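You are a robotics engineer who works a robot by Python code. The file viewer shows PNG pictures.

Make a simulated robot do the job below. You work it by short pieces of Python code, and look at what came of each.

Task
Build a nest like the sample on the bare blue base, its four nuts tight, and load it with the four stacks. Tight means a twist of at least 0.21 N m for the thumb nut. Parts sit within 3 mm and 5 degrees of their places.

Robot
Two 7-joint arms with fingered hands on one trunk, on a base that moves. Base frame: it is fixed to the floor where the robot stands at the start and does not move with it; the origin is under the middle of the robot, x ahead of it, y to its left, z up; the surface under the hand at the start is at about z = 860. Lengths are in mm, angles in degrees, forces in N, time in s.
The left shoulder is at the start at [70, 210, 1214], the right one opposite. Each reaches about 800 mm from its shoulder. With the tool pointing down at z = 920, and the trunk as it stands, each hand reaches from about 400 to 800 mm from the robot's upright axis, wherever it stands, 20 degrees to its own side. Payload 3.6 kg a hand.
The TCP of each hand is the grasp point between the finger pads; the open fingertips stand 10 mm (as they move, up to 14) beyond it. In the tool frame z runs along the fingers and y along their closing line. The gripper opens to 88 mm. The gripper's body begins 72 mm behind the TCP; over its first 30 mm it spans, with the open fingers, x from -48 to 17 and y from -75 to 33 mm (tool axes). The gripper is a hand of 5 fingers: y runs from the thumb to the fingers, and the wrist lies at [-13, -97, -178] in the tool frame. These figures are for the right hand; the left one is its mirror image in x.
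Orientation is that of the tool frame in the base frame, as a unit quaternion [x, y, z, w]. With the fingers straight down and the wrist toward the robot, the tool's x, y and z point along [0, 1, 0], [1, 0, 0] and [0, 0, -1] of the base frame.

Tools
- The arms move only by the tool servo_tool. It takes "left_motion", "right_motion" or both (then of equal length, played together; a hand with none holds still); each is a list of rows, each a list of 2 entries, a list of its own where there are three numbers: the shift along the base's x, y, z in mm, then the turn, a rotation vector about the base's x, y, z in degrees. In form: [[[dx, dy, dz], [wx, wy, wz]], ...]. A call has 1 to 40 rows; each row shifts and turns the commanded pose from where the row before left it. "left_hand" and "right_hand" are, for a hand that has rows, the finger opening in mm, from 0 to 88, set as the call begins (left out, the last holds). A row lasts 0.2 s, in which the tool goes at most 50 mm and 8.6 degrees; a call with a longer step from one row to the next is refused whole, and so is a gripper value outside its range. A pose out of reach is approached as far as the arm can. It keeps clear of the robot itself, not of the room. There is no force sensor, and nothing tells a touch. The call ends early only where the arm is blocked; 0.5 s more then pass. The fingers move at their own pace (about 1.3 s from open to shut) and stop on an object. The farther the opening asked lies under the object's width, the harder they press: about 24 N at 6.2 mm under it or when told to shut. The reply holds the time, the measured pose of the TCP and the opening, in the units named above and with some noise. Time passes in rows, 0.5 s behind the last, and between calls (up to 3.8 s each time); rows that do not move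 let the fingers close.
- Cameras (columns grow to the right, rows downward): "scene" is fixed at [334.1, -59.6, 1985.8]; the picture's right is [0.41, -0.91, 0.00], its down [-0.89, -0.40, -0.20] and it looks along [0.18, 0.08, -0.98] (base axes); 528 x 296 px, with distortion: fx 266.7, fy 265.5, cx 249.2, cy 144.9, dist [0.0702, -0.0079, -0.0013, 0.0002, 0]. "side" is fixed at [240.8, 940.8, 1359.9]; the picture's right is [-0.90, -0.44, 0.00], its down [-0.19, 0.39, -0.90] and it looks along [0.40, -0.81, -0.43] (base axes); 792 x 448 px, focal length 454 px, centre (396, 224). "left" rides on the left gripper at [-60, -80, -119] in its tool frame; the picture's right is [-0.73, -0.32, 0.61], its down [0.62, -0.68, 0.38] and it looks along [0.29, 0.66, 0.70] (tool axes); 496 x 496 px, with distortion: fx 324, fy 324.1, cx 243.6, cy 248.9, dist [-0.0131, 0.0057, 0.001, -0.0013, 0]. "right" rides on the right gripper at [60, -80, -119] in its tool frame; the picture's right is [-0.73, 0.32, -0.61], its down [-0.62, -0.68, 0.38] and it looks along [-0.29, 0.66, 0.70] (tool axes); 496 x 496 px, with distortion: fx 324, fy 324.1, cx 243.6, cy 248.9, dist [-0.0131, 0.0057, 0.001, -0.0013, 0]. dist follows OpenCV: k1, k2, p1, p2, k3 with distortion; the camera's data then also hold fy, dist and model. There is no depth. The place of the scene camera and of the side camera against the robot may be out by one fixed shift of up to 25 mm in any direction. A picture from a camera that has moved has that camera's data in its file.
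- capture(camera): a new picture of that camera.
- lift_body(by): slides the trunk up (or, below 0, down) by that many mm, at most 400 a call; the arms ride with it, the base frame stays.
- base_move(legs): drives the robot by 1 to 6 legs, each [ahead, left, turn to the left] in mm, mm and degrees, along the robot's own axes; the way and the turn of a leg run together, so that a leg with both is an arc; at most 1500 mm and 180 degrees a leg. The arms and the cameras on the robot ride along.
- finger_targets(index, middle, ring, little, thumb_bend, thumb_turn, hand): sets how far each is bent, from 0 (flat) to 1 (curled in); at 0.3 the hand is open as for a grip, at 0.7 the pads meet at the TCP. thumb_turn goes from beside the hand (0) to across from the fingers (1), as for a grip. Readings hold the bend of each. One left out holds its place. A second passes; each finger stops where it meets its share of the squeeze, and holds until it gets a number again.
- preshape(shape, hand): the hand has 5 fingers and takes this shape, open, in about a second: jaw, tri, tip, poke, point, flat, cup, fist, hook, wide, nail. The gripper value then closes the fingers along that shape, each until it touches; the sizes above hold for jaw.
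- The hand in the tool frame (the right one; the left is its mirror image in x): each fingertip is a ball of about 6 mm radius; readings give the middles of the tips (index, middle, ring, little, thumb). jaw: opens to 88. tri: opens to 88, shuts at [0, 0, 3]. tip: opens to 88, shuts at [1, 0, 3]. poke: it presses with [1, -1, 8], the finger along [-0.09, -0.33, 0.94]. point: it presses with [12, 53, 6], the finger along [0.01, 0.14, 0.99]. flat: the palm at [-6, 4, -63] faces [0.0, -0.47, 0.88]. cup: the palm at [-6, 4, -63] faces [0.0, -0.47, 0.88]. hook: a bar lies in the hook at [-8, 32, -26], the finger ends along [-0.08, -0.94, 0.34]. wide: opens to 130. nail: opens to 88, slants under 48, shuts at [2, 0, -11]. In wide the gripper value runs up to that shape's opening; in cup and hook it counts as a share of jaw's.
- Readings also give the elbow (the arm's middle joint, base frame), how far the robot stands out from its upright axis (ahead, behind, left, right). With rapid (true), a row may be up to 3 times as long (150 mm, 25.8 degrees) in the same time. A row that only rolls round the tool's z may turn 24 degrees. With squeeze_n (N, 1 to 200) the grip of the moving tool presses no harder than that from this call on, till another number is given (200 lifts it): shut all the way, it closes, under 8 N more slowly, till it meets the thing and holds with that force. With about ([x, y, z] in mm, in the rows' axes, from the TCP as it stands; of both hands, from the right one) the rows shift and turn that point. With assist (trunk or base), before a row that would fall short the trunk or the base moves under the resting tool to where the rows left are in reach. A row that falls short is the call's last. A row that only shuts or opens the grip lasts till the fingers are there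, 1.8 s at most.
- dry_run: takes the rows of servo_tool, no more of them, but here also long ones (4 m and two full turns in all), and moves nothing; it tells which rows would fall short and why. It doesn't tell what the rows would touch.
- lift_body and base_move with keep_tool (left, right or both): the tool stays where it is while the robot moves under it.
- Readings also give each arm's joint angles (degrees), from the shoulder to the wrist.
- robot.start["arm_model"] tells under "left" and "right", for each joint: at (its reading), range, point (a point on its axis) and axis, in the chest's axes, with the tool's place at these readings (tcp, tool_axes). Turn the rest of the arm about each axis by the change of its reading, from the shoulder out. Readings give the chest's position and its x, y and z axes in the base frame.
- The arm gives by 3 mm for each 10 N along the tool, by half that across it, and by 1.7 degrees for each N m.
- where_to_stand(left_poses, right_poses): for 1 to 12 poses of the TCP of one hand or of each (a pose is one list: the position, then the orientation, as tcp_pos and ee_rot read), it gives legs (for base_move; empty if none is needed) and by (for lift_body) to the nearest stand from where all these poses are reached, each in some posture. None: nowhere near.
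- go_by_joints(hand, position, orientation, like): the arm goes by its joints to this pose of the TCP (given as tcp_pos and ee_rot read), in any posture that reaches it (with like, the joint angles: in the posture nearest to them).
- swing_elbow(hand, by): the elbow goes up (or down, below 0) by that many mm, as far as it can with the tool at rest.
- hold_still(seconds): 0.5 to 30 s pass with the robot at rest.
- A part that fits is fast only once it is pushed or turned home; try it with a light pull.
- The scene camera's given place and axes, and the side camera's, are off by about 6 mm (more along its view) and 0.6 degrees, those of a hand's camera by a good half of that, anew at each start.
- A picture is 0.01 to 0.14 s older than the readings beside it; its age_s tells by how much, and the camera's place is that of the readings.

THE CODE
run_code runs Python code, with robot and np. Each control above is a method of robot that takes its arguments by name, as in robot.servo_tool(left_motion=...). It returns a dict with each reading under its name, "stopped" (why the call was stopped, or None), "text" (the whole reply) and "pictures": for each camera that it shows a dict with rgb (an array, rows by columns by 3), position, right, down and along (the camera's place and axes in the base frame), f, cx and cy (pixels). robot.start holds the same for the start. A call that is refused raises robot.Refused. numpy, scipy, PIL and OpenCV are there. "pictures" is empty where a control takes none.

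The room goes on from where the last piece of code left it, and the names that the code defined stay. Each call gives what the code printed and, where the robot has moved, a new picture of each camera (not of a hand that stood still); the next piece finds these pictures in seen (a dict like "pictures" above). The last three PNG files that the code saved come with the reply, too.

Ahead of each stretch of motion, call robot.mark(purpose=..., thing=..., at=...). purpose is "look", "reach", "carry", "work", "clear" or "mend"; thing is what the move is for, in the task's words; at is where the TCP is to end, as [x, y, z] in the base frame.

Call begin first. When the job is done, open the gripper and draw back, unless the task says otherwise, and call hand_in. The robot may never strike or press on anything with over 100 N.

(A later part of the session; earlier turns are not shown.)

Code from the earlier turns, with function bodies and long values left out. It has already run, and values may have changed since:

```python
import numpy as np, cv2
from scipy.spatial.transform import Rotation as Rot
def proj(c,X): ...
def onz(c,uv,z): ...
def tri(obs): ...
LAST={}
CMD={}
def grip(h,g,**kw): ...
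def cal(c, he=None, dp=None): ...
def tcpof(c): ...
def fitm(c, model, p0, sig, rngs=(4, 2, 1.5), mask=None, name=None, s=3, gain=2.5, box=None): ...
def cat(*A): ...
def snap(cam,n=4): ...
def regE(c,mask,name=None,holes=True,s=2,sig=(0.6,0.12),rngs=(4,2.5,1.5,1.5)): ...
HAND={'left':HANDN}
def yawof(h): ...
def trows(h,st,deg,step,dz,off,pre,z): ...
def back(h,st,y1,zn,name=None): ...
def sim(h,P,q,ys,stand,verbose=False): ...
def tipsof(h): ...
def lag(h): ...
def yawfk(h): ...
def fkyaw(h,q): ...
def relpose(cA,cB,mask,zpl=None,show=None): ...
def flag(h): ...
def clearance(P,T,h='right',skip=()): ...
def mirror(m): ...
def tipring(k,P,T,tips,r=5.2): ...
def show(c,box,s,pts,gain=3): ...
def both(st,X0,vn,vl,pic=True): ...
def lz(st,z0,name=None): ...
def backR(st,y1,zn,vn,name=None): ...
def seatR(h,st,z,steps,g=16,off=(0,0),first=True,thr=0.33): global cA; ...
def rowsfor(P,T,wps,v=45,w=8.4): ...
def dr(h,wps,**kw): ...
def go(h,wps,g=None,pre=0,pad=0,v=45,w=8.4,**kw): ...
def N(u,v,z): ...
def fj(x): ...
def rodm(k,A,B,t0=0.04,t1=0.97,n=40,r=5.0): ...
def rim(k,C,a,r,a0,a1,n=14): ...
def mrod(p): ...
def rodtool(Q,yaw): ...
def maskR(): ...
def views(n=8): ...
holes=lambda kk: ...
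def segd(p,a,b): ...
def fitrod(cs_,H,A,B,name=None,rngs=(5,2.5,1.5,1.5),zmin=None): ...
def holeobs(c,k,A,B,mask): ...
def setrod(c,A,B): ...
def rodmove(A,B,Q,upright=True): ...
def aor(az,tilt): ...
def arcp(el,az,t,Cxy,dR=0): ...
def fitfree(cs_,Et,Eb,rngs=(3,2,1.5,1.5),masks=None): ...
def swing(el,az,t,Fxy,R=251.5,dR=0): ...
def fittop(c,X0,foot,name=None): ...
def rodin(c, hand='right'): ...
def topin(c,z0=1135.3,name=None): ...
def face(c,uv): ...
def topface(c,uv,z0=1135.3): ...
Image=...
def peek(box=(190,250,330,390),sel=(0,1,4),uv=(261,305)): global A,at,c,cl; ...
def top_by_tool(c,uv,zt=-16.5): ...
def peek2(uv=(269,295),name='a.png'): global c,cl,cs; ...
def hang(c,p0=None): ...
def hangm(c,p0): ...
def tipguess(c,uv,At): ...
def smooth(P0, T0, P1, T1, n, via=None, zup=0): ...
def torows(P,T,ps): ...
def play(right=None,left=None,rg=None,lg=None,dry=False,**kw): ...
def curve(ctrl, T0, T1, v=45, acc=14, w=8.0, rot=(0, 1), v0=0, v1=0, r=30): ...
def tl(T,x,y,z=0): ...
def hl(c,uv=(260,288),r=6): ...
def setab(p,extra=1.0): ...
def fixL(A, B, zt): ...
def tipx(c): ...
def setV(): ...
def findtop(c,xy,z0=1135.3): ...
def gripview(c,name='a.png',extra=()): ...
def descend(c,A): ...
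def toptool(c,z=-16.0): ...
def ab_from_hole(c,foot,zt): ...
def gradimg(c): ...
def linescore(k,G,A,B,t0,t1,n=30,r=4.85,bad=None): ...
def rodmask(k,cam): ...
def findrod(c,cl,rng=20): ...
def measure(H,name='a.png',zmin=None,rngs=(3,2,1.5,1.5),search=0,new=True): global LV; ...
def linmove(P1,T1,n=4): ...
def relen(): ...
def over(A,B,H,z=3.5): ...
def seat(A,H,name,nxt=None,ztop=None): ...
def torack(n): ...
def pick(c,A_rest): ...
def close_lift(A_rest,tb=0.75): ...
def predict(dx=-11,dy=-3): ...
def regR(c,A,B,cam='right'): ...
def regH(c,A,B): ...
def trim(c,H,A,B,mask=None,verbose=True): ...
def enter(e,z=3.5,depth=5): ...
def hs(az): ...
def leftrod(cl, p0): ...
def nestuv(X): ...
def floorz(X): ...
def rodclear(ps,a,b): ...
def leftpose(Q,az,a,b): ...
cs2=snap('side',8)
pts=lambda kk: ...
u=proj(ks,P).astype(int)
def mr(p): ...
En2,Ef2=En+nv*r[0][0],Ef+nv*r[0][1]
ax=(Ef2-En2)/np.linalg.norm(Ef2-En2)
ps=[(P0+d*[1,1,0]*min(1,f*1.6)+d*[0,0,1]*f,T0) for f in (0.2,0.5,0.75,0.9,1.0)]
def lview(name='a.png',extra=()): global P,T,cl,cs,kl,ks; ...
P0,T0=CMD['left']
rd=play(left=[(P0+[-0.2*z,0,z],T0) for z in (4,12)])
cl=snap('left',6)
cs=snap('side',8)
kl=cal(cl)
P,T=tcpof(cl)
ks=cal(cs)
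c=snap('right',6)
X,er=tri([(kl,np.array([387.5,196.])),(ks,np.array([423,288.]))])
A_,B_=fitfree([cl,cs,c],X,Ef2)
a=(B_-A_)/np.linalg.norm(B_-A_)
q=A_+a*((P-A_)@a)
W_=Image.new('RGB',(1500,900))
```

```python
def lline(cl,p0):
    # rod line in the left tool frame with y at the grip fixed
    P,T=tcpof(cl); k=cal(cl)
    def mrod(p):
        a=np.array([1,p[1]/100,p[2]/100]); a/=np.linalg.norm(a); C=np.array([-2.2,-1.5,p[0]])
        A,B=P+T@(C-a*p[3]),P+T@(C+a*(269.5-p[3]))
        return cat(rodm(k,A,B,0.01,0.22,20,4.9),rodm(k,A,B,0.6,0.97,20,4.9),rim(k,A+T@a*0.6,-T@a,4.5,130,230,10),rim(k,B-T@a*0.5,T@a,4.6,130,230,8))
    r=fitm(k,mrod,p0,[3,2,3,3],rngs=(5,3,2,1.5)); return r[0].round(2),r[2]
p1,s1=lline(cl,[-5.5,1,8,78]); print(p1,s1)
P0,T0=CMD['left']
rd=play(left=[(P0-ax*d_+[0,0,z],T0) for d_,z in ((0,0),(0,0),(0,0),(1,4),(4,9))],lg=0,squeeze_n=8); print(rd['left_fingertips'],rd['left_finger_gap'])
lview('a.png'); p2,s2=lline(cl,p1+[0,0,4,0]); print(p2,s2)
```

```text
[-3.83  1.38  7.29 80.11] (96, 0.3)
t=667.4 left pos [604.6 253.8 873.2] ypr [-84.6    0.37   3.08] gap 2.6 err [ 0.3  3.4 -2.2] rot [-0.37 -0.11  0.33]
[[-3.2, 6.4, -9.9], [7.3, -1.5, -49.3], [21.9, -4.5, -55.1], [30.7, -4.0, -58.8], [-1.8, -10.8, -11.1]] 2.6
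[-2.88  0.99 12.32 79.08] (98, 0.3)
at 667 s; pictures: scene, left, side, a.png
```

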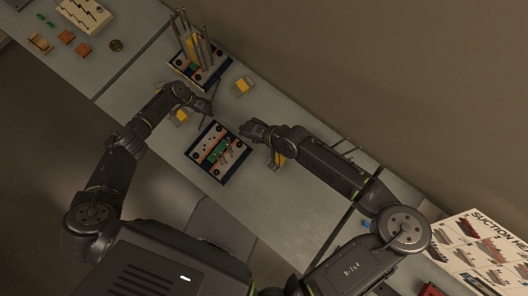

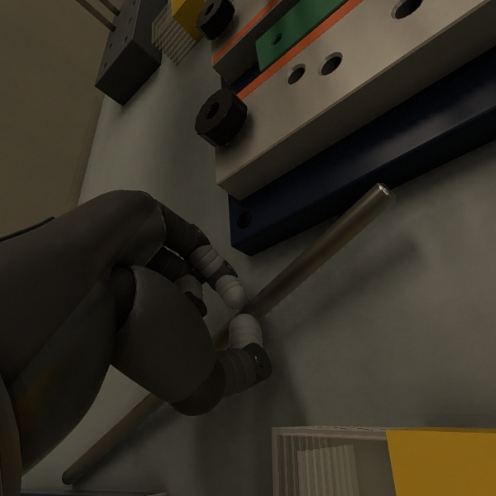

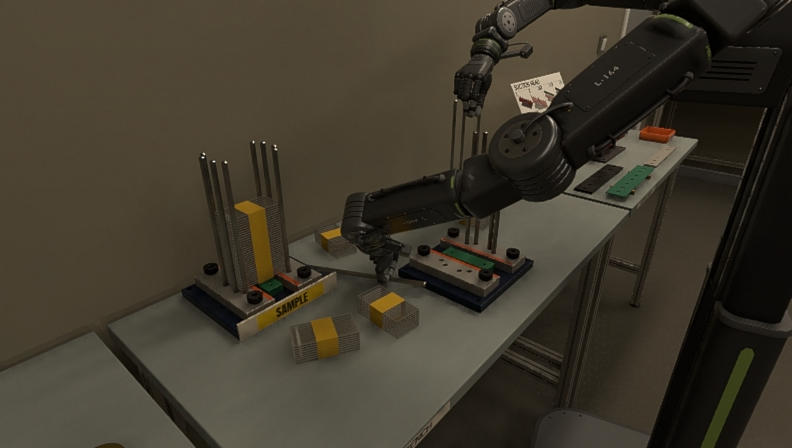

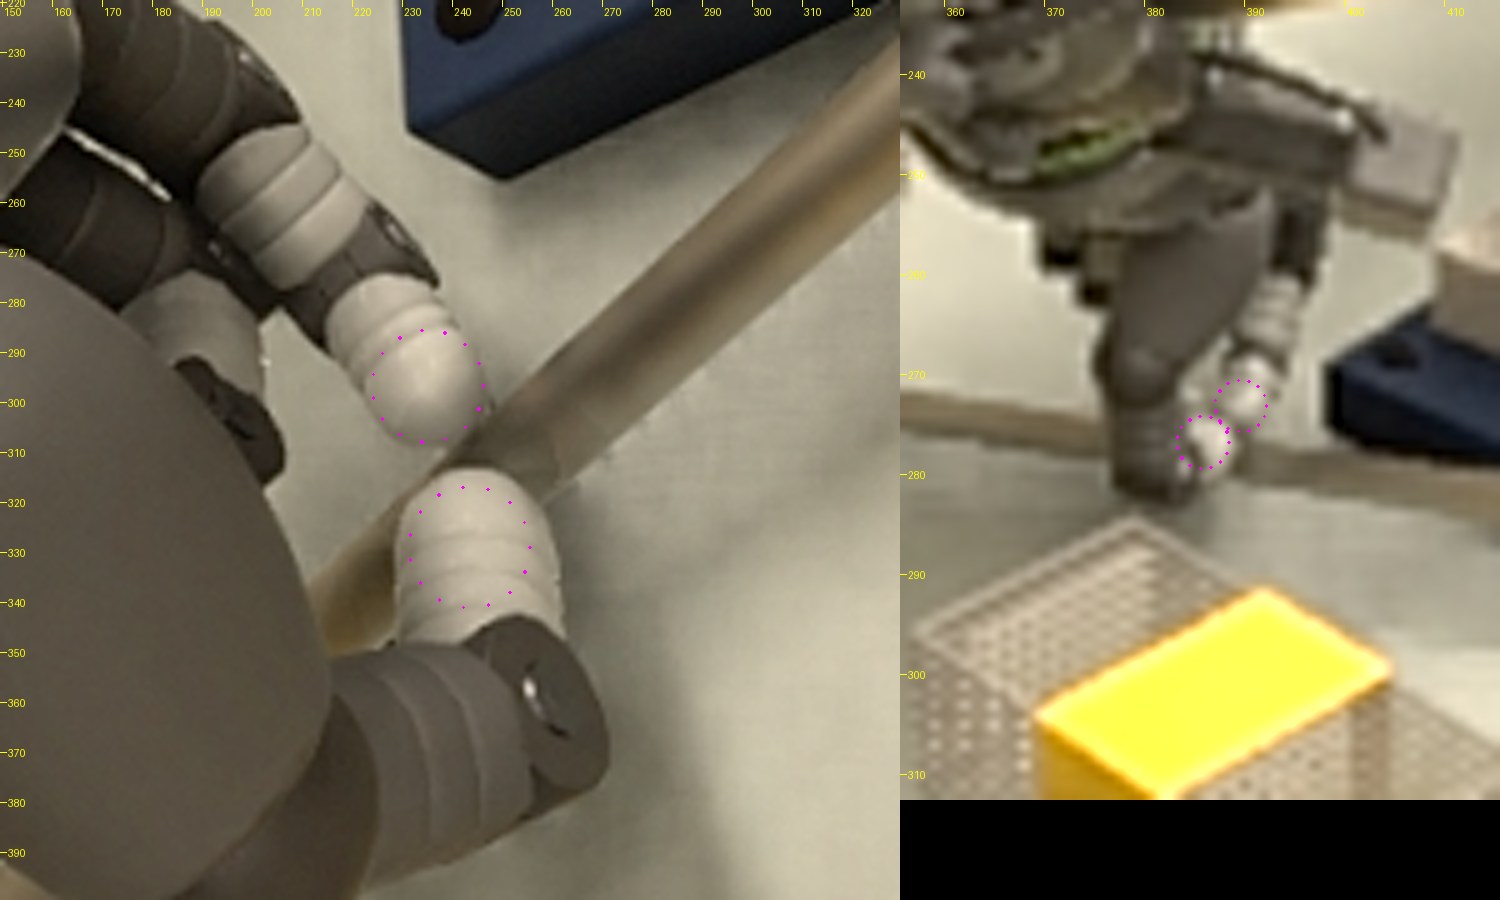

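```python
regE(cl,HAND['left'],sig=(1.5,0.15)); P,T=tcpof(cl)
a=np.array([1,p2[1]/100,p2[2]/100]); a/=np.linalg.norm(a); Cg=np.array([-2.2,-1.8,-3.3]); Dg=269.5-p2[3]
FOOT=P+T@(Cg+a*Dg); print('foot',FOOT,'grip',P+T@Cg,'hand-cmd',P-CMD['left'][0]); FOOT[2]=864.8
OFFL=P-CMD['left'][0]
def lpose(F,az,el,d,C,spin=0,lag=0):
    # hand on the rod at distance d from its foot; az: direction from hand to foot; lag: hand tilted that much less than the rod
    ca,sa=np.cos(np.radians(az)),np.sin(np.radians(az)); e=np.radians(el); u=np.array([ca*np.cos(e),sa*np.cos(e),-np.sin(e)])
    e=np.radians(el-lag); x=np.array([ca*np.cos(e),sa*np.cos(e),-np.sin(e)]); y=np.array([sa,-ca,0.]); T=np.c_[x,y,np.cross(x,y)]
    T=Rot.from_rotvec(x*np.radians(spin)).as_matrix()@T
    return F-u*d-T@C,T
az0=np.degrees(np.arctan2(*(FOOT-(P+T@Cg))[[1,0]])); print(az0)
for lag in (7,4):
    ps=[]
    for az,el in ((az0,5.2),(az0+0.5,6.8),(az0+2,8.5),(az0+4.5,9.8),(az0+7.5,10.4),(az0+10.5,10.4),(16.7,10.3),(17.5,10.0),(17.5,9.2),(17.5,8.5)):
        Q,R=lpose(FOOT,az,el,Dg,Cg,lag=lag); ps.append((Q-OFFL,R))
    print(lag,play(left=ps+[(ps[-1][0]-[0,0,18],ps[-1][1])],dry=True)[:230])
print([(FOOT-269.5*np.array([np.cos(np.radians(az))*np.cos(np.radians(el)),np.sin(np.radians(az))*np.cos(np.radians(el)),-np.sin(np.radians(el))])).round(0).tolist() for az,el in ((az0+7.5,10.4),(17.5,8.5))])
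print(onz(kl,np.array([228.,194.]),897.8),nestuv(onz(cal(cl),np.array([217.,179.]),897.8)),nestuv(onz(cal(cl),np.array([400.,85.]),897.8)))
```

```text
regE dp [-0.45  0.59 -0.61 -0.01  0.01  0.12] n 102 med 0.2
foot [791.09 269.9  863.71] grip [601.82 253.63 876.87] hand-cmd [ 0.06  1.62 -1.66]
4.913000437241235
7 every row is in reach
left fingertips at the last pose, as now bent (base frame): [[613.0, 206.0, 882.0], [621.0, 217.0, 921.0], [634.0, 223.0, 927.0], [644.0, 227.0, 930.0], [609.0, 223.0, 883.0]]
4 every row is in reach
left fingertips at the last pose, as now bent (base frame): [[614.0, 206.0, 882.0], [624.0, 218.0, 920.0], [637.0, 224.0, 925.0], [647.0, 227.0, 928.0], [610.0, 223.0, 883.0]]
[[532.0, 213.0, 913.0], [537.0, 190.0, 905.0]]
[579.16 201.97 897.8 ] [[88.01 81.21]] [[-2.35 95.99]]
at 667 s; pictures: scene, side
```

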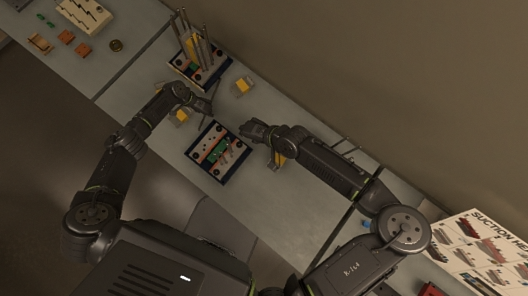

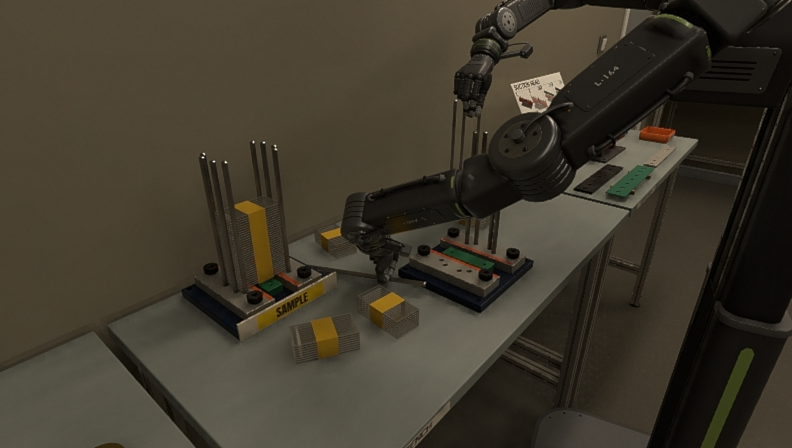

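```python
robot.mark(purpose='mend',thing='dropped rod',at=[612,212,890])
ps=[]
for az,el,lag in ((az0,5.2,6.8),(az0+0.5,6.8,6.5),(az0+2,8.5,6),(az0+4.5,9.8,5.5),(az0+7.5,10.5,5),(az0+10.5,10.6,5),(17.3,10.5,5),(18.3,10.2,5),(18.3,9.4,5),(18.3,8.6,5)):
    Q,R=lpose(FOOT,az,el,Dg,Cg,lag=lag); ps.append((Q-OFFL,R))
rd=play(left=ps); print(rd['left_fingertips'],rd['left_finger_gap'],rd['left_joint angles'])
lview('a.png'); p2,s2=lline(cl,[-3.5,1,9,79]); print(p2,s2)
```

```text
t=669.7 left pos [616.2 209.  892.3] ypr [-71.48   0.14  -3.39] gap 2.8 err [1.5 0.9 0.8] rot [-0.07 -0.25  0.23]
[[-3.5, 4.8, -10.4], [7.3, -1.5, -49.3], [21.9, -4.5, -55.1], [30.7, -4.0, -58.8], [-1.8, -10.8, -11.1]] 2.8 [38.2, 27.5, -45.5, 48.0, 87.4, -59.9, -77.8]
[-1.81 -0.19  9.88 79.46] (97, 0.39)
at 670 s; pictures: scene, left, side, a.png
```

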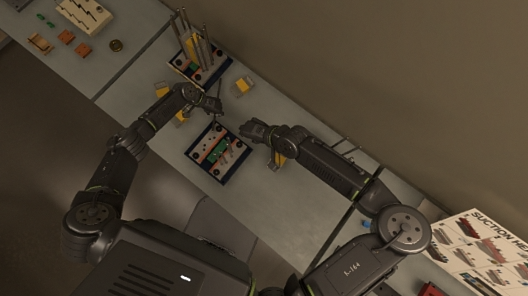

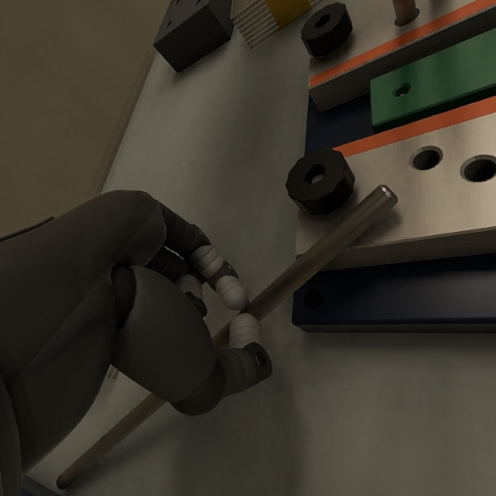

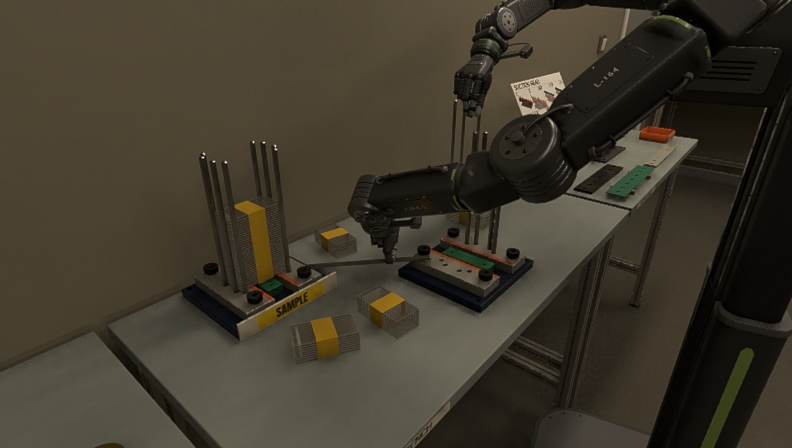

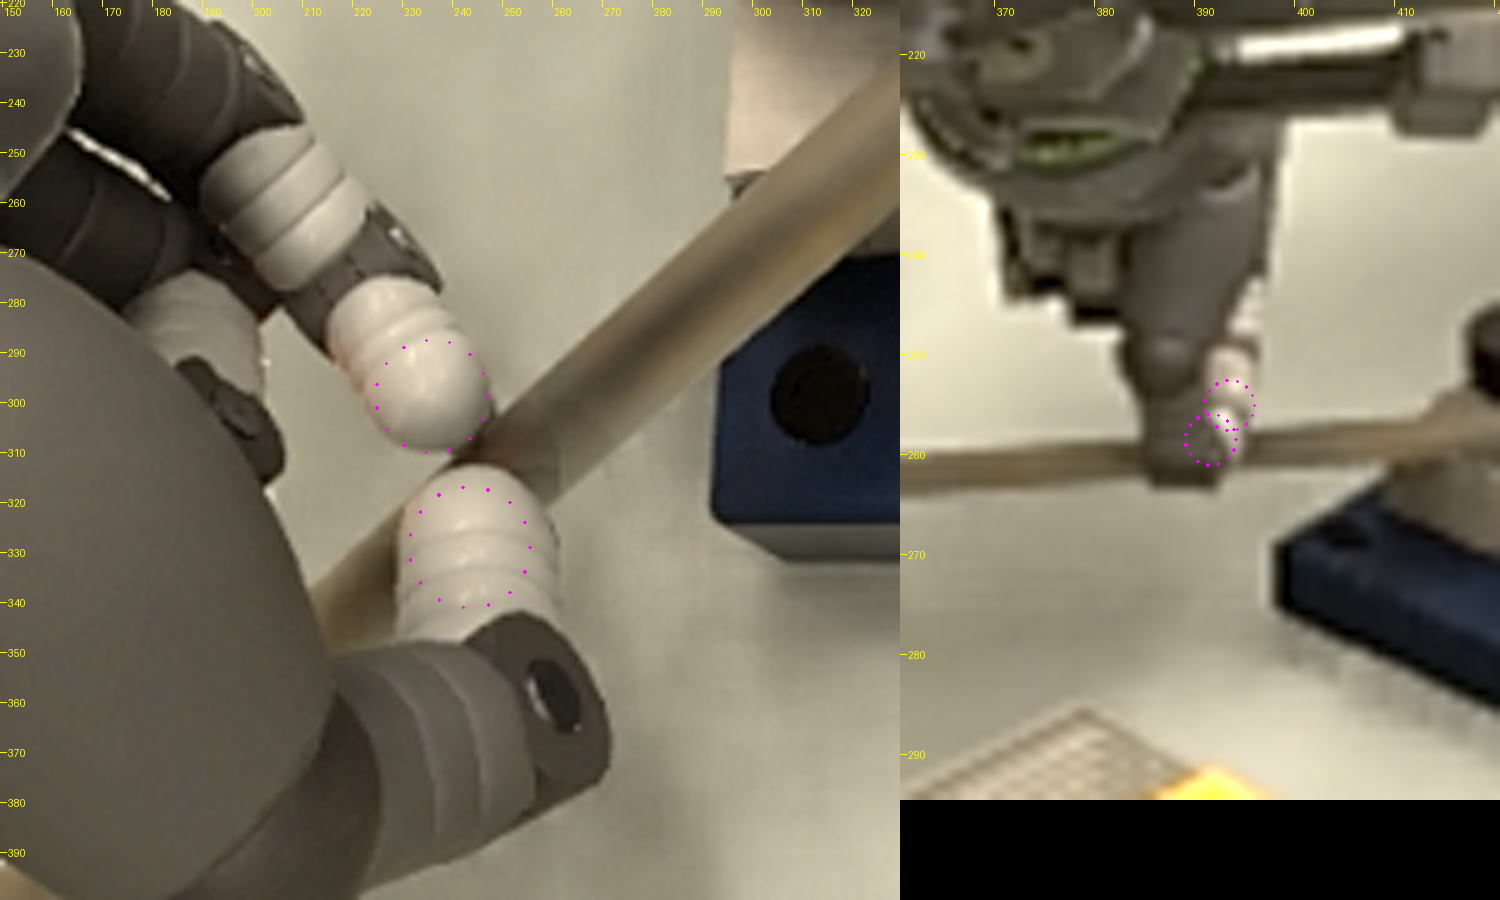

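```python
P0,T0=CMD['left']; zt=T0[:,2]
rd=play(left=[(P0+zt*z,T0) for z in (1.5,2.5,6,10,13.5)],lg=12,squeeze_n=8); print(rd['left_fingertips'],rd['left_finger_gap'])
lview('b.png')
P0,T0=CMD['left']
rd=play(left=[(P0+zt*z,T0) for z in (2,4,6,6,6,6)],lg=0,squeeze_n=8); print(rd['left_fingertips'],rd['left_finger_gap'])
lview('a.png')
```

```text
t=671.3 left pos [616.4 209.2 876.3] ypr [-71.59   0.15  -3.39] gap 13.2 err [ 2.5  1.4 -1.7] rot [-0.07 -0.25  0.12]
[[-3.5, 12.0, -11.1], [7.5, -3.4, -41.8], [20.6, -6.1, -48.1], [29.8, -7.0, -53.2], [-1.9, -13.4, -12.2]] 13.2
t=673.1 left pos [615.  211.1 871.3] ypr [-71.59   0.15  -3.39] gap 0.4 err [ 1.4  3.4 -0.7] rot [-0.07 -0.25  0.12]
[[-4.4, 1.4, -10.4], [7.0, -2.3, -46.8], [20.9, -5.9, -52.3], [29.9, -6.8, -57.1], [-2.5, -5.9, -12.2]] 0.4
at 673 s; pictures: scene, left, side, b.png, a.png
```

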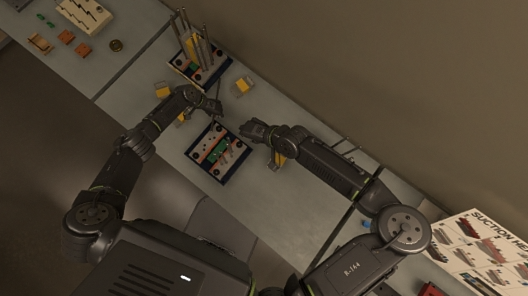

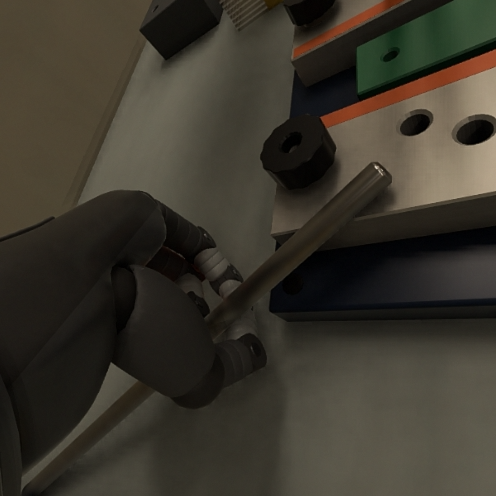

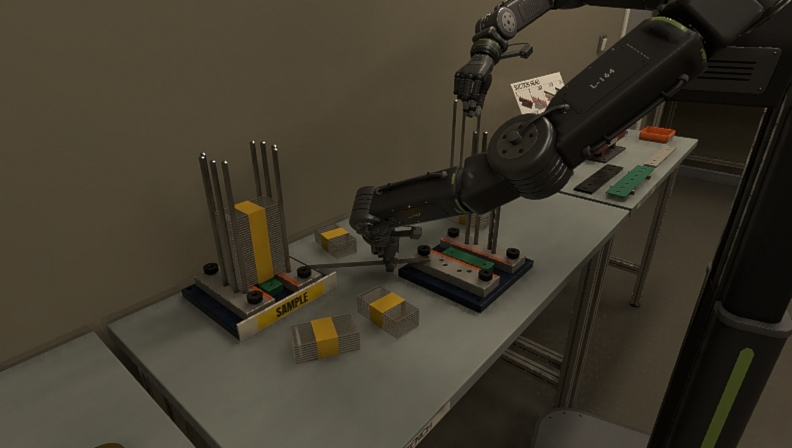

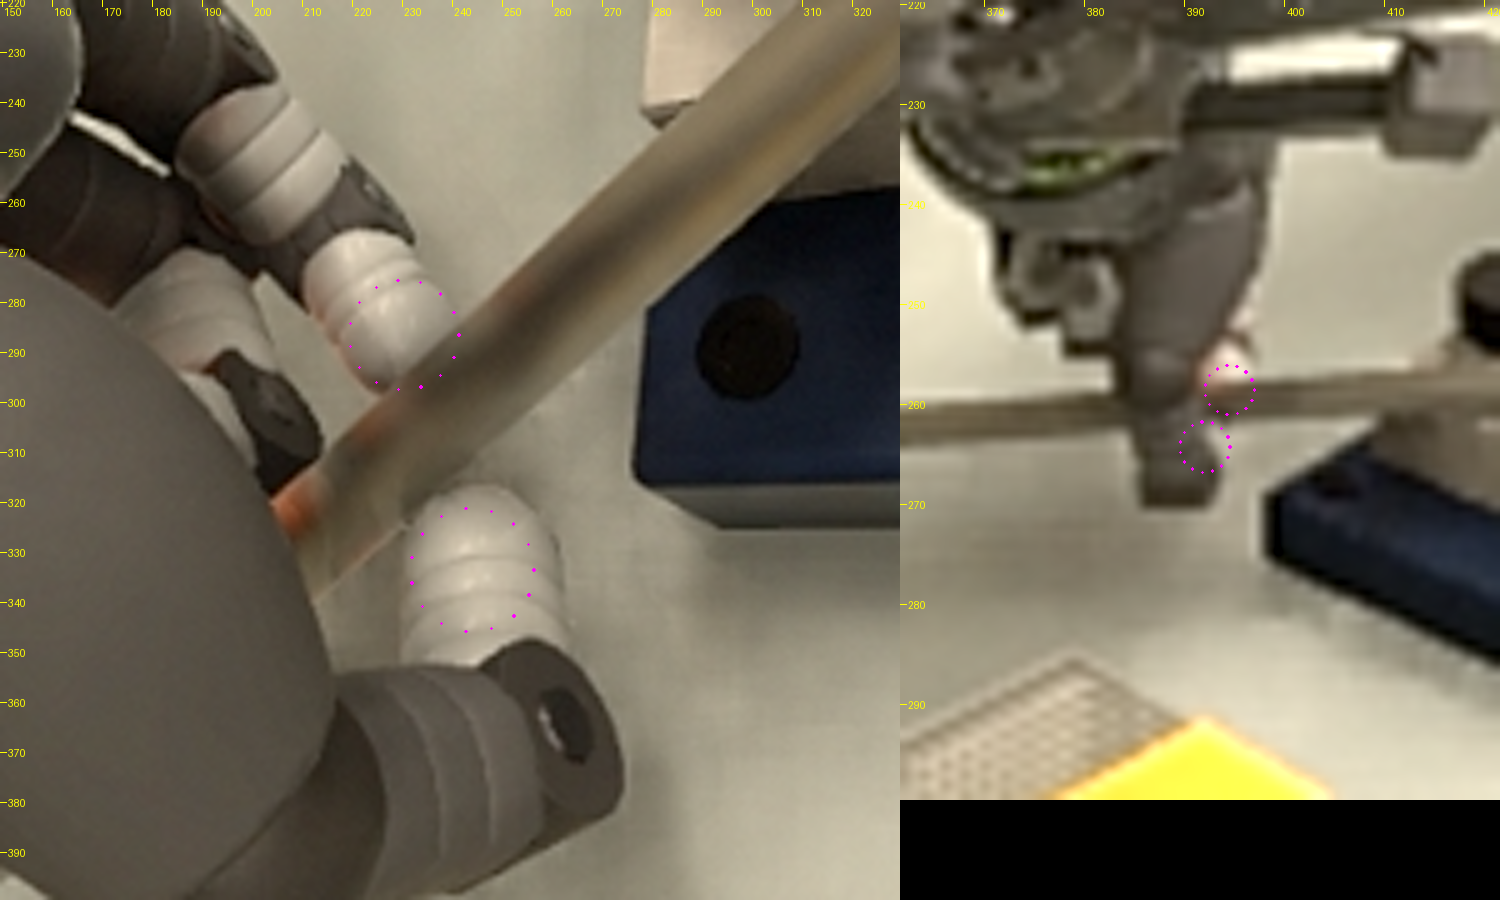

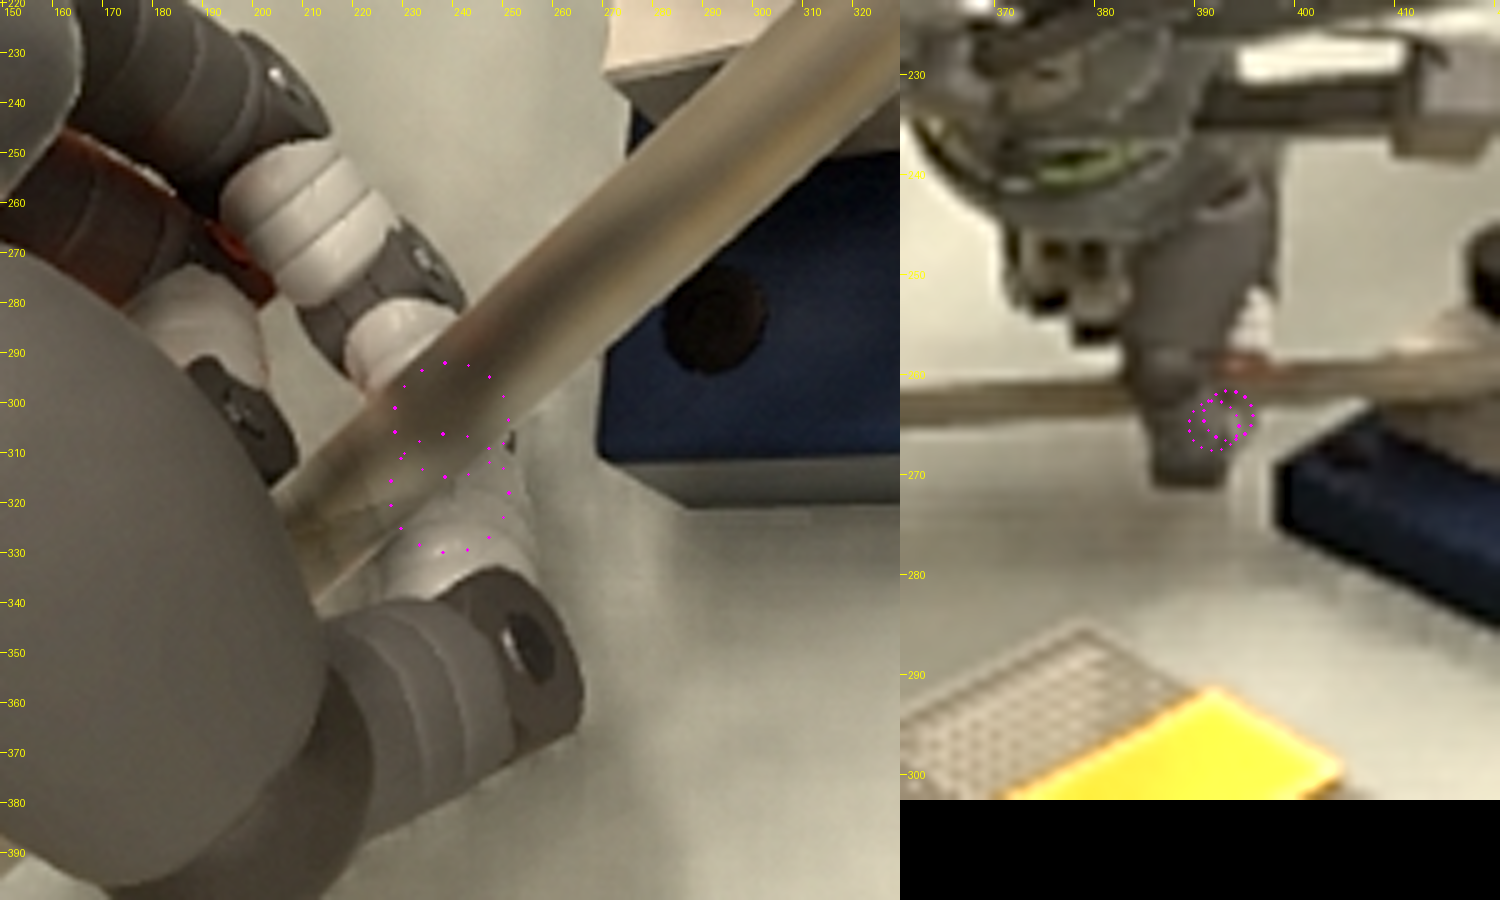

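```python
cl=snap('left',6); cs=snap('side',8); c=snap('right',6); csc=snap('scene',6)
regE(cl,HAND['left'],sig=(1.5,0.15)); kl=cal(cl); P,T=tcpof(cl); ks=cal(cs)
regE(c,HAND['right'],sig=(1.5,0.2),rngs=(3,2,1.5,1.5)); regR(c,np.array([497,76,1400.]),np.array([497,76,1399.]))
X=onz(kl,np.array([380.5,173.5]),906.0); print(X)
A_,B_=fitfree([cl,cs,csc],X,FOOT); a=(B_-A_)/np.linalg.norm(B_-A_); q=A_+a*((P-A_)@a); print('rod at hand, tool',T.T@(q-P),T.T@a,'near len',(q-A_)@a,'hand-cmd',P-CMD['left'][0])
print(cl['tips'],LAST['rd']['time'])
show(cl,(0,120,420,496),2,[proj(kl,A_+(B_-A_)*t) for t in np.linspace(0,1,21)],gain=2.4).save('a.png')
```

```text
regE dp [-0.77 -1.13 -0.79  0.15 -0.07  0.12] n 84 med 0.34
  regE dp [-1.04 -2.55 -1.46  0.29 -0.12 -0.12] n 238 med 0.58
   regR [-0.33 -1.54 -0.53  0.03  0.02 -0.14] holes 1 [[0.2, 0.2]] rod pts 228 0.52
[537.05 190.89 906.  ]
  ends [537.21 189.92 905.23] [790.42 273.41 863.73] L 269.8 az -161.8 el 8.8 [92, 140, 134] 0.29
rod at hand, tool [  2.13  -6.48 -21.64] [1.   0.01 0.1 ] near len 83.45107461921869 hand-cmd [ 0.83  0.81 -1.13]
[[ -4.4   1.4 -10.4]
 [  7.   -2.3 -46.8]
 [ 20.9  -5.9 -52.3]
 [ 29.9  -6.8 -57.1]
 [ -2.5  -5.9 -12.2]] 673.1
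at 673 s; pictures: a.png
```

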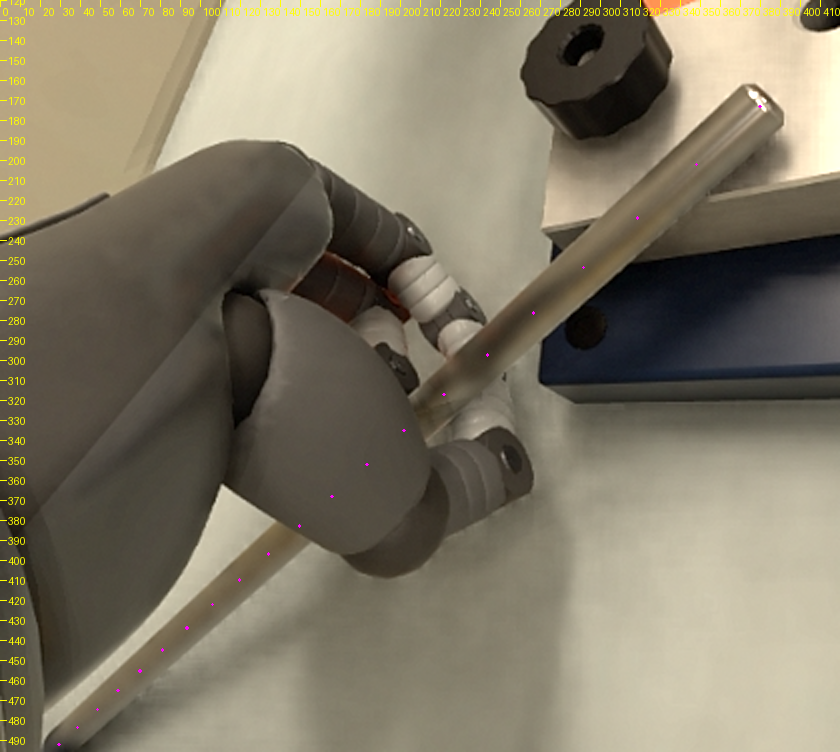

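```python
FOOT=np.array([790.4,273.4,864.8]); OFFL=P-CMD['left'][0]; Cr=np.array([-2.5,-6.5,-22.0]); Dg=190.5
robot.mark(purpose='carry',thing='rod',at=[560,266,876])
ps=[]
for az,el,s in ((18.2,9.8,0),(17.3,10.8,0),(14.5,11.0,0),(10.5,11.0,0),(6.5,10.6,0),(3.5,10.2,3),(2.3,10.0,11),(2.0,10.0,23),(2.0,10.0,35),(2.0,10.0,43),(2.0,10.0,46)):
    Q,R=lpose(FOOT-s*np.array([1,0.04,0]),az,el,Dg,Cr,lag=5); ps.append((Q-OFFL,R))
print([(q.round(0).tolist()) for q,R in ps])
rd=play(left=ps); print(rd['left_fingertips'],rd['left_finger_gap'],rd['left_joint angles'])
cl=snap('left',6); cs=snap('side',6); csc=snap('scene',6); kl=cal(cl); P,T=tcpof(cl)
F1=FOOT-46*np.array([1,0.04,0]); u=np.array([np.cos(np.radians(10)),0.034,-np.sin(np.radians(10))])
show(cl,(0,120,420,496),2,[proj(kl,F1-u*269.5*t) for t in np.linspace(0,1,21)],gain=2.4).save('a.png')
```

```text
[[614.0, 208.0, 876.0], [613.0, 211.0, 879.0], [610.0, 220.0, 880.0], [607.0, 232.0, 880.0], [605.0, 245.0, 879.0], [600.0, 255.0, 878.0], [592.0, 258.0, 877.0], [580.0, 259.0, 877.0], [568.0, 258.0, 877.0], [560.0, 258.0, 877.0], [557.0, 258.0, 877.0]]
Traceback (most recent call last):
  File "code277", line 7, in <module>
    rd=play(left=ps); print(rd['left_fingertips'],rd['left_finger_gap'],rd['left_joint angles'])
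  File "code213", line 26, in play
    if not t.startswith('every row'): raise RuntimeError(t)
                                      ^^^^^^^^^^^^^^^^^^^^^
RuntimeError: left hand would fall short: row 6 (row 6: the arm is stretched; short by 9.0 mm and 3.0 degrees; another posture of the arm reaches the last pose; with assist the robot looks for a place from which the rows are in reach)
left fingertips at the last pose, as now bent (base frame): [[554.0, 259.0, 887.0], [568.0, 263.0, 922.0], [582.0, 267.0, 926.0], [592.0, 268.0, 930.0], [556.0, 266.0, 888.0]]
at 673 s; pictures: scene, side
```

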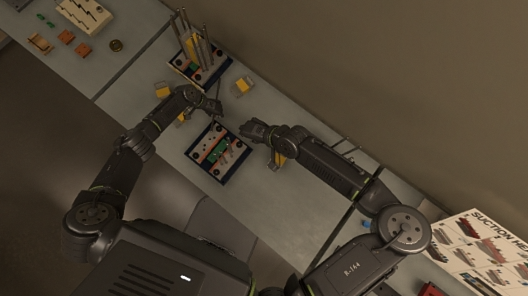

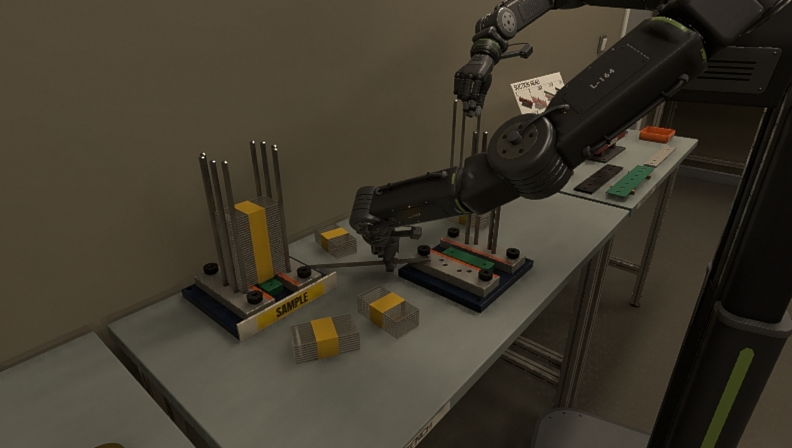

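```python
ps=[]
for az,el,s,lag in ((18.2,9.8,0,6.5),(17.3,10.8,0,8),(14.5,11.0,0,9.5),(10.5,11.0,0,11),(6.5,10.6,2,11.5),(3.5,10.2,7,11.5),(2.3,10.0,15,11),(2.0,10.0,26,10),(2.0,10.0,37,9),(2.0,10.0,45,8.5),(2.0,10.0,48,8)):
    Q,R=lpose(FOOT-s*np.array([1,0.07,0]),az,el,Dg,Cr,lag=lag); ps.append((Q-OFFL,R))
rd=play(left=ps); print(rd['left_fingertips'],rd['left_finger_gap'],rd['left_joint angles'])
cl=snap('left',6); cs=snap('side',6); csc=snap('scene',6); kl=cal(cl); P,T=tcpof(cl)
F1=FOOT-48*np.array([1,0.07,0]); u=np.array([np.cos(np.radians(10)),0.034,-np.sin(np.radians(10))])
show(cl,(0,120,420,496),2,[proj(kl,F1-u*269.5*t) for t in np.linspace(0,1,21)],gain=2.4).save('a.png')
```

```text
t=675.9 left pos [557.4 258.7 875.8] ypr [-87.83   0.31  -1.95] gap 0.4 err [ 1.4  2.5 -1.1] rot [-0.3  -0.06  0.18]
[[-4.2, 1.9, -9.9], [7.0, -2.3, -46.8], [21.2, -5.0, -53.0], [30.2, -5.7, -56.6], [-0.8, -5.0, -11.6]] 0.4 [33.1, 34.7, -46.0, 52.4, 92.4, -67.3, -96.0]
at 676 s; pictures: scene, left, side, a.png
```

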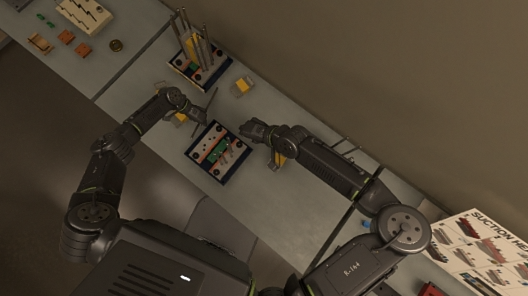

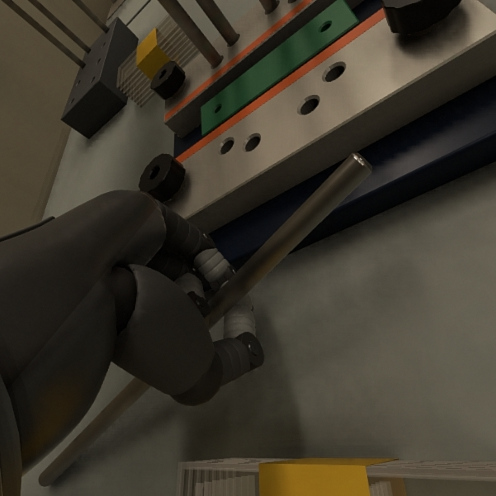

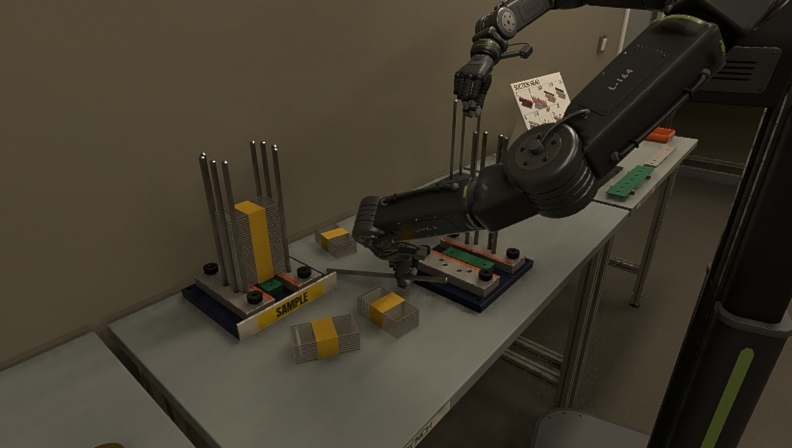

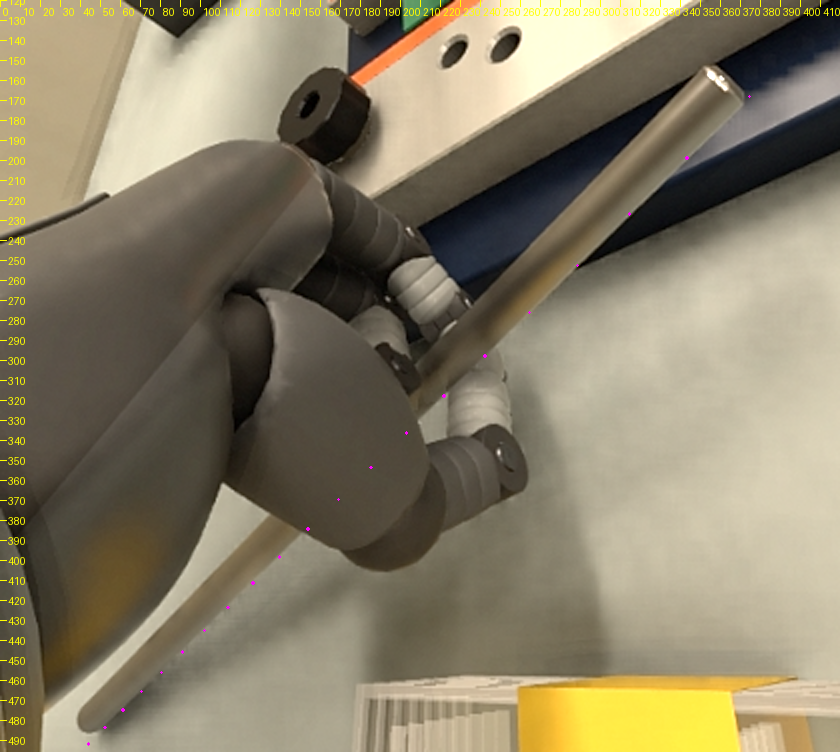

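```python
regE(cl,HAND['left'],sig=(1.5,0.15)); kl=cal(cl); P,T=tcpof(cl)
Bf=onz(kl,np.array([45.,479.]),864.9); An=onz(kl,np.array([359.,161.]),911.0); print(Bf,An)
A_,B_=fitfree([cl,cs,csc],An,Bf); a=(B_-A_)/np.linalg.norm(B_-A_); q=A_+a*((P-A_)@a); print('rod at hand, tool',T.T@(q-P),T.T@a,'near len',(q-A_)@a,'hand-cmd',P-CMD['left'][0])
FOOT=B_.copy(); FOOT[2]=864.8; OFFL=P-CMD['left'][0]; az0=np.degrees(np.arctan2(a[1],a[0])); Dg=269.5-(q-A_)@a+4.5; C0=T.T@(q-a*4.5-P); print(FOOT,az0,Dg,C0)
dirv=np.array([np.cos(np.radians(az0)),np.sin(np.radians(az0)),0]); S=FOOT[0]-645
def plan(spin_pow=1.0,n=22,elf=85):
    ps=[]
    for f in (0.04,0.14,0.3,0.5,0.7,0.86,0.96,1.0):
        Q,R=lpose(FOOT-dirv*S*f+[0,4*f,0],az0-1.2*f,10.3,Dg,C0,lag=8-3*f); ps.append((Q-OFFL,R))
    F2=FOOT-dirv*S+[0,1.5,0]
    st=np.minimum(np.minimum(np.arange(1,n+1)*0.34,1),(n-np.arange(n))*0.17); s=np.cumsum(st)/st.sum()
    for t in s:
        el=10.3+(elf-10.3)*t; az=(az0-2)+(45-az0+2)*t**3; net=(az0-2)+(90-az0+2)*t**spin_pow
        Q,R=lpose(F2-[0,0,4.5*t*t],az,el,Dg,C0+(np.array([-2.5,-12,-23])-C0)*t,spin=az-net,lag=5*(1-t)); ps.append((Q-OFFL,R))
    return ps,F2
for sp in (1.0,0.8):
    ps,F2=plan(sp); rows=np.array(torows(*CMD['left'],ps)); print(sp,np.linalg.norm(rows[:,0],axis=1).max().round(1),np.linalg.norm(rows[:,1],axis=1).max().round(1),play(left=ps,dry=True)[:260])
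print(F2,[q.round(0).tolist() for q,R in ps][::2])
```

```text
regE dp [-0.02 -0.33 -0.48  0.08  0.05 -0.08] n 217 med 0.31
[741.04 262.79 864.9 ] [478.77 253.91 911.  ]
  ends [478.57 252.2  907.63] [740.95 262.39 864.27] L 266.1 az -177.8 el 9.4 [89, 140, 137] 0.3
rod at hand, tool [  2.52   1.11 -19.21] [ 0.99 -0.    0.13] near len 82.19399833714999 hand-cmd [ 0.37  0.05 -1.81]
[740.95 262.39 864.8 ] 2.2236003840863843 191.80600166285 [ -1.94   1.12 -19.8 ]
1.0 19.4 6.5 left hand would fall short: row 16, 17, 18 (row 16: joint 5, 6 at its end (1 is at the shoulder); short by 5.0 mm and 2.0 degrees; another posture of the arm reaches the last pose; with assist the robot looks for a place from which the rows are in reach)
left 
0.8 19.4 7.7 left hand would fall short: row 15, 16, 17, 19 (row 15: joint 5, 6 at its end (1 is at the shoulder); short by 5.0 mm and 3.0 degrees; another posture of the arm reaches the last pose; with assist the robot looks for a place from which the rows are in reach)
l
[645.07 260.17 864.8 ] [[549.0, 256.0, 881.0], [524.0, 257.0, 881.0], [485.0, 259.0, 881.0], [460.0, 260.0, 881.0], [456.0, 259.0, 885.0], [460.0, 254.0, 908.0], [468.0, 248.0, 935.0], [481.0, 241.0, 961.0], [499.0, 233.0, 984.0], [520.0, 224.0, 1005.0], [547.0, 216.0, 1022.0], [576.0, 211.0, 1035.0], [607.0, 212.0, 1044.0], [631.0, 218.0, 1048.0], [643.0, 224.0, 1050.0]]
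at 676 s; pictures: scene, side
```

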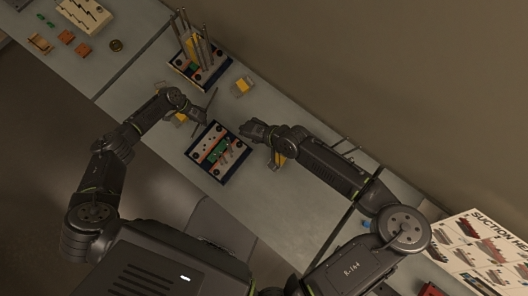

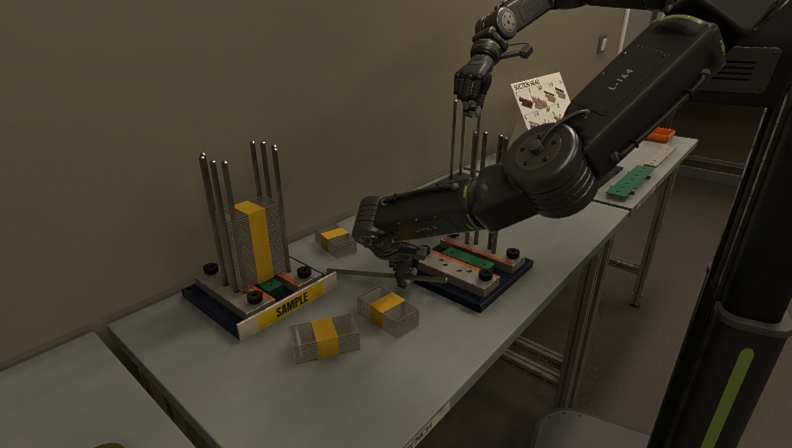

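```python
import inspect, time
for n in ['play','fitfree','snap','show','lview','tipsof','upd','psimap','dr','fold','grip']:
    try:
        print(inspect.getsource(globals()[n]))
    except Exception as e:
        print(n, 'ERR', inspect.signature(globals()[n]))
from PIL import Image
cl=snap('left',4); cs=snap('side',4); cc=snap('scene',4)
Image.fromarray(np.clip(cl['rgb'],0,255).astype(np.uint8)).resize((992,992),Image.BICUBIC).save('a.png')
Image.fromarray(np.clip(cs['rgb'],0,255).astype(np.uint8)).resize((1584,896),Image.BICUBIC).save('b.png')
Image.fromarray(np.clip(cc['rgb'],0,255).astype(np.uint8)).resize((1584,888),Image.BICUBIC).save('c.png')
print(FOOT,az0,Dg,C0,S,dirv,OFFL)
```

```text
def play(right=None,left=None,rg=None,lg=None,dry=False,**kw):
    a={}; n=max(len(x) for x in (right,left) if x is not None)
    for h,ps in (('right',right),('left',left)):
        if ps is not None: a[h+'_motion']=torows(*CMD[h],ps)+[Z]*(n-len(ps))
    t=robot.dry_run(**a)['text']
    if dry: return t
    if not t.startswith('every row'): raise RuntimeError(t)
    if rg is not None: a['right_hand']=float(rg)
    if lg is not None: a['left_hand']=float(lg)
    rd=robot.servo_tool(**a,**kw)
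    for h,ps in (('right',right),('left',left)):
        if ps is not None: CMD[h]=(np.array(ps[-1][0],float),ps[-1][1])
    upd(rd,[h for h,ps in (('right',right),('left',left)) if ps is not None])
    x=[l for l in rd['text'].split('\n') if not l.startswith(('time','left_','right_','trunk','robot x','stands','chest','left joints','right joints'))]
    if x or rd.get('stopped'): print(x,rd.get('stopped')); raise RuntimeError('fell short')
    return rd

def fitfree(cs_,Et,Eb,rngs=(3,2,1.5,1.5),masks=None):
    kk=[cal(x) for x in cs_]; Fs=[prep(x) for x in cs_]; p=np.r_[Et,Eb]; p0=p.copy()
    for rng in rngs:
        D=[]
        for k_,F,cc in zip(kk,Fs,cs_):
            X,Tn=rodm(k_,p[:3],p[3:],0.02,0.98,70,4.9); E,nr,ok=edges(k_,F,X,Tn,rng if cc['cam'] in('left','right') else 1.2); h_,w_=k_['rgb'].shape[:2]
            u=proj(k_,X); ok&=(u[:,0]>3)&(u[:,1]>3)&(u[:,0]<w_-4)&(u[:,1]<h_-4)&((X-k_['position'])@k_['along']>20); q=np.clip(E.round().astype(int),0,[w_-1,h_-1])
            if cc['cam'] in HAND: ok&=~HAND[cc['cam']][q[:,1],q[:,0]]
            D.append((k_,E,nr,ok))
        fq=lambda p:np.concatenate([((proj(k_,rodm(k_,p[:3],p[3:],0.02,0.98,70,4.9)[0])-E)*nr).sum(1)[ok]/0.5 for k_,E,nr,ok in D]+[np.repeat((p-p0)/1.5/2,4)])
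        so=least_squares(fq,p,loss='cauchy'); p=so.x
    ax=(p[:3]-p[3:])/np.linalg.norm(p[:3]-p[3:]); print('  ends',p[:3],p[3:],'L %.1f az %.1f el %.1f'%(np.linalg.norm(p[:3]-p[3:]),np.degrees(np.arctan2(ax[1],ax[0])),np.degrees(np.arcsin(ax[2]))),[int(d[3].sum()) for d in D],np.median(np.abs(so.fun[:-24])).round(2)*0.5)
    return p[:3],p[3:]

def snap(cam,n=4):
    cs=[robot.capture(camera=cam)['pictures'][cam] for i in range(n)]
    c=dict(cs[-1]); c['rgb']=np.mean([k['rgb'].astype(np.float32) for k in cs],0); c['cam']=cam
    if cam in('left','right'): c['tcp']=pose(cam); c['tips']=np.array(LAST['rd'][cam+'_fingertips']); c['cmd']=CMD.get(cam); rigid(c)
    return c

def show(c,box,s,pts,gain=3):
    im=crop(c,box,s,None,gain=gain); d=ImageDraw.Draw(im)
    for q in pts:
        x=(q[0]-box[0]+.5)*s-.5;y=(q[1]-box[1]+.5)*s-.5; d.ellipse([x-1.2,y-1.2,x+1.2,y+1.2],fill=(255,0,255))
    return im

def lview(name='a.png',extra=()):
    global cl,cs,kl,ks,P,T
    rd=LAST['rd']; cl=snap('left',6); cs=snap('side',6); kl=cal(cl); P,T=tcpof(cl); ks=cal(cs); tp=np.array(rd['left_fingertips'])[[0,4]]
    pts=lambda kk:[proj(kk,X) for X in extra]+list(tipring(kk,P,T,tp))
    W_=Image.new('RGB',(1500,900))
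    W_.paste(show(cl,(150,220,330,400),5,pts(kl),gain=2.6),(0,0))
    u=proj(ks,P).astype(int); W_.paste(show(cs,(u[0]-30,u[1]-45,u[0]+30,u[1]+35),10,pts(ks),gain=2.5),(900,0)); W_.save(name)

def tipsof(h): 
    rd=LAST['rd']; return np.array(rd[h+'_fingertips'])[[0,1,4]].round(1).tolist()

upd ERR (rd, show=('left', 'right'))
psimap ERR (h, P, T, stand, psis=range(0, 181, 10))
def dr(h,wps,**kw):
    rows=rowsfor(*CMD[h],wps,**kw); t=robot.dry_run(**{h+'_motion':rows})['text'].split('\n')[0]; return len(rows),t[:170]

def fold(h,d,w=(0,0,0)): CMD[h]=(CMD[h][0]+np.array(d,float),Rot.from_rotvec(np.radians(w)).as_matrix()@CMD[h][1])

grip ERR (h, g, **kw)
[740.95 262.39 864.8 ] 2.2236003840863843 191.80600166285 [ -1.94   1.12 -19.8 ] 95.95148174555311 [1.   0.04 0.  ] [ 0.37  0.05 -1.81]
at 676 s; pictures: a.png, b.png, c.png
```

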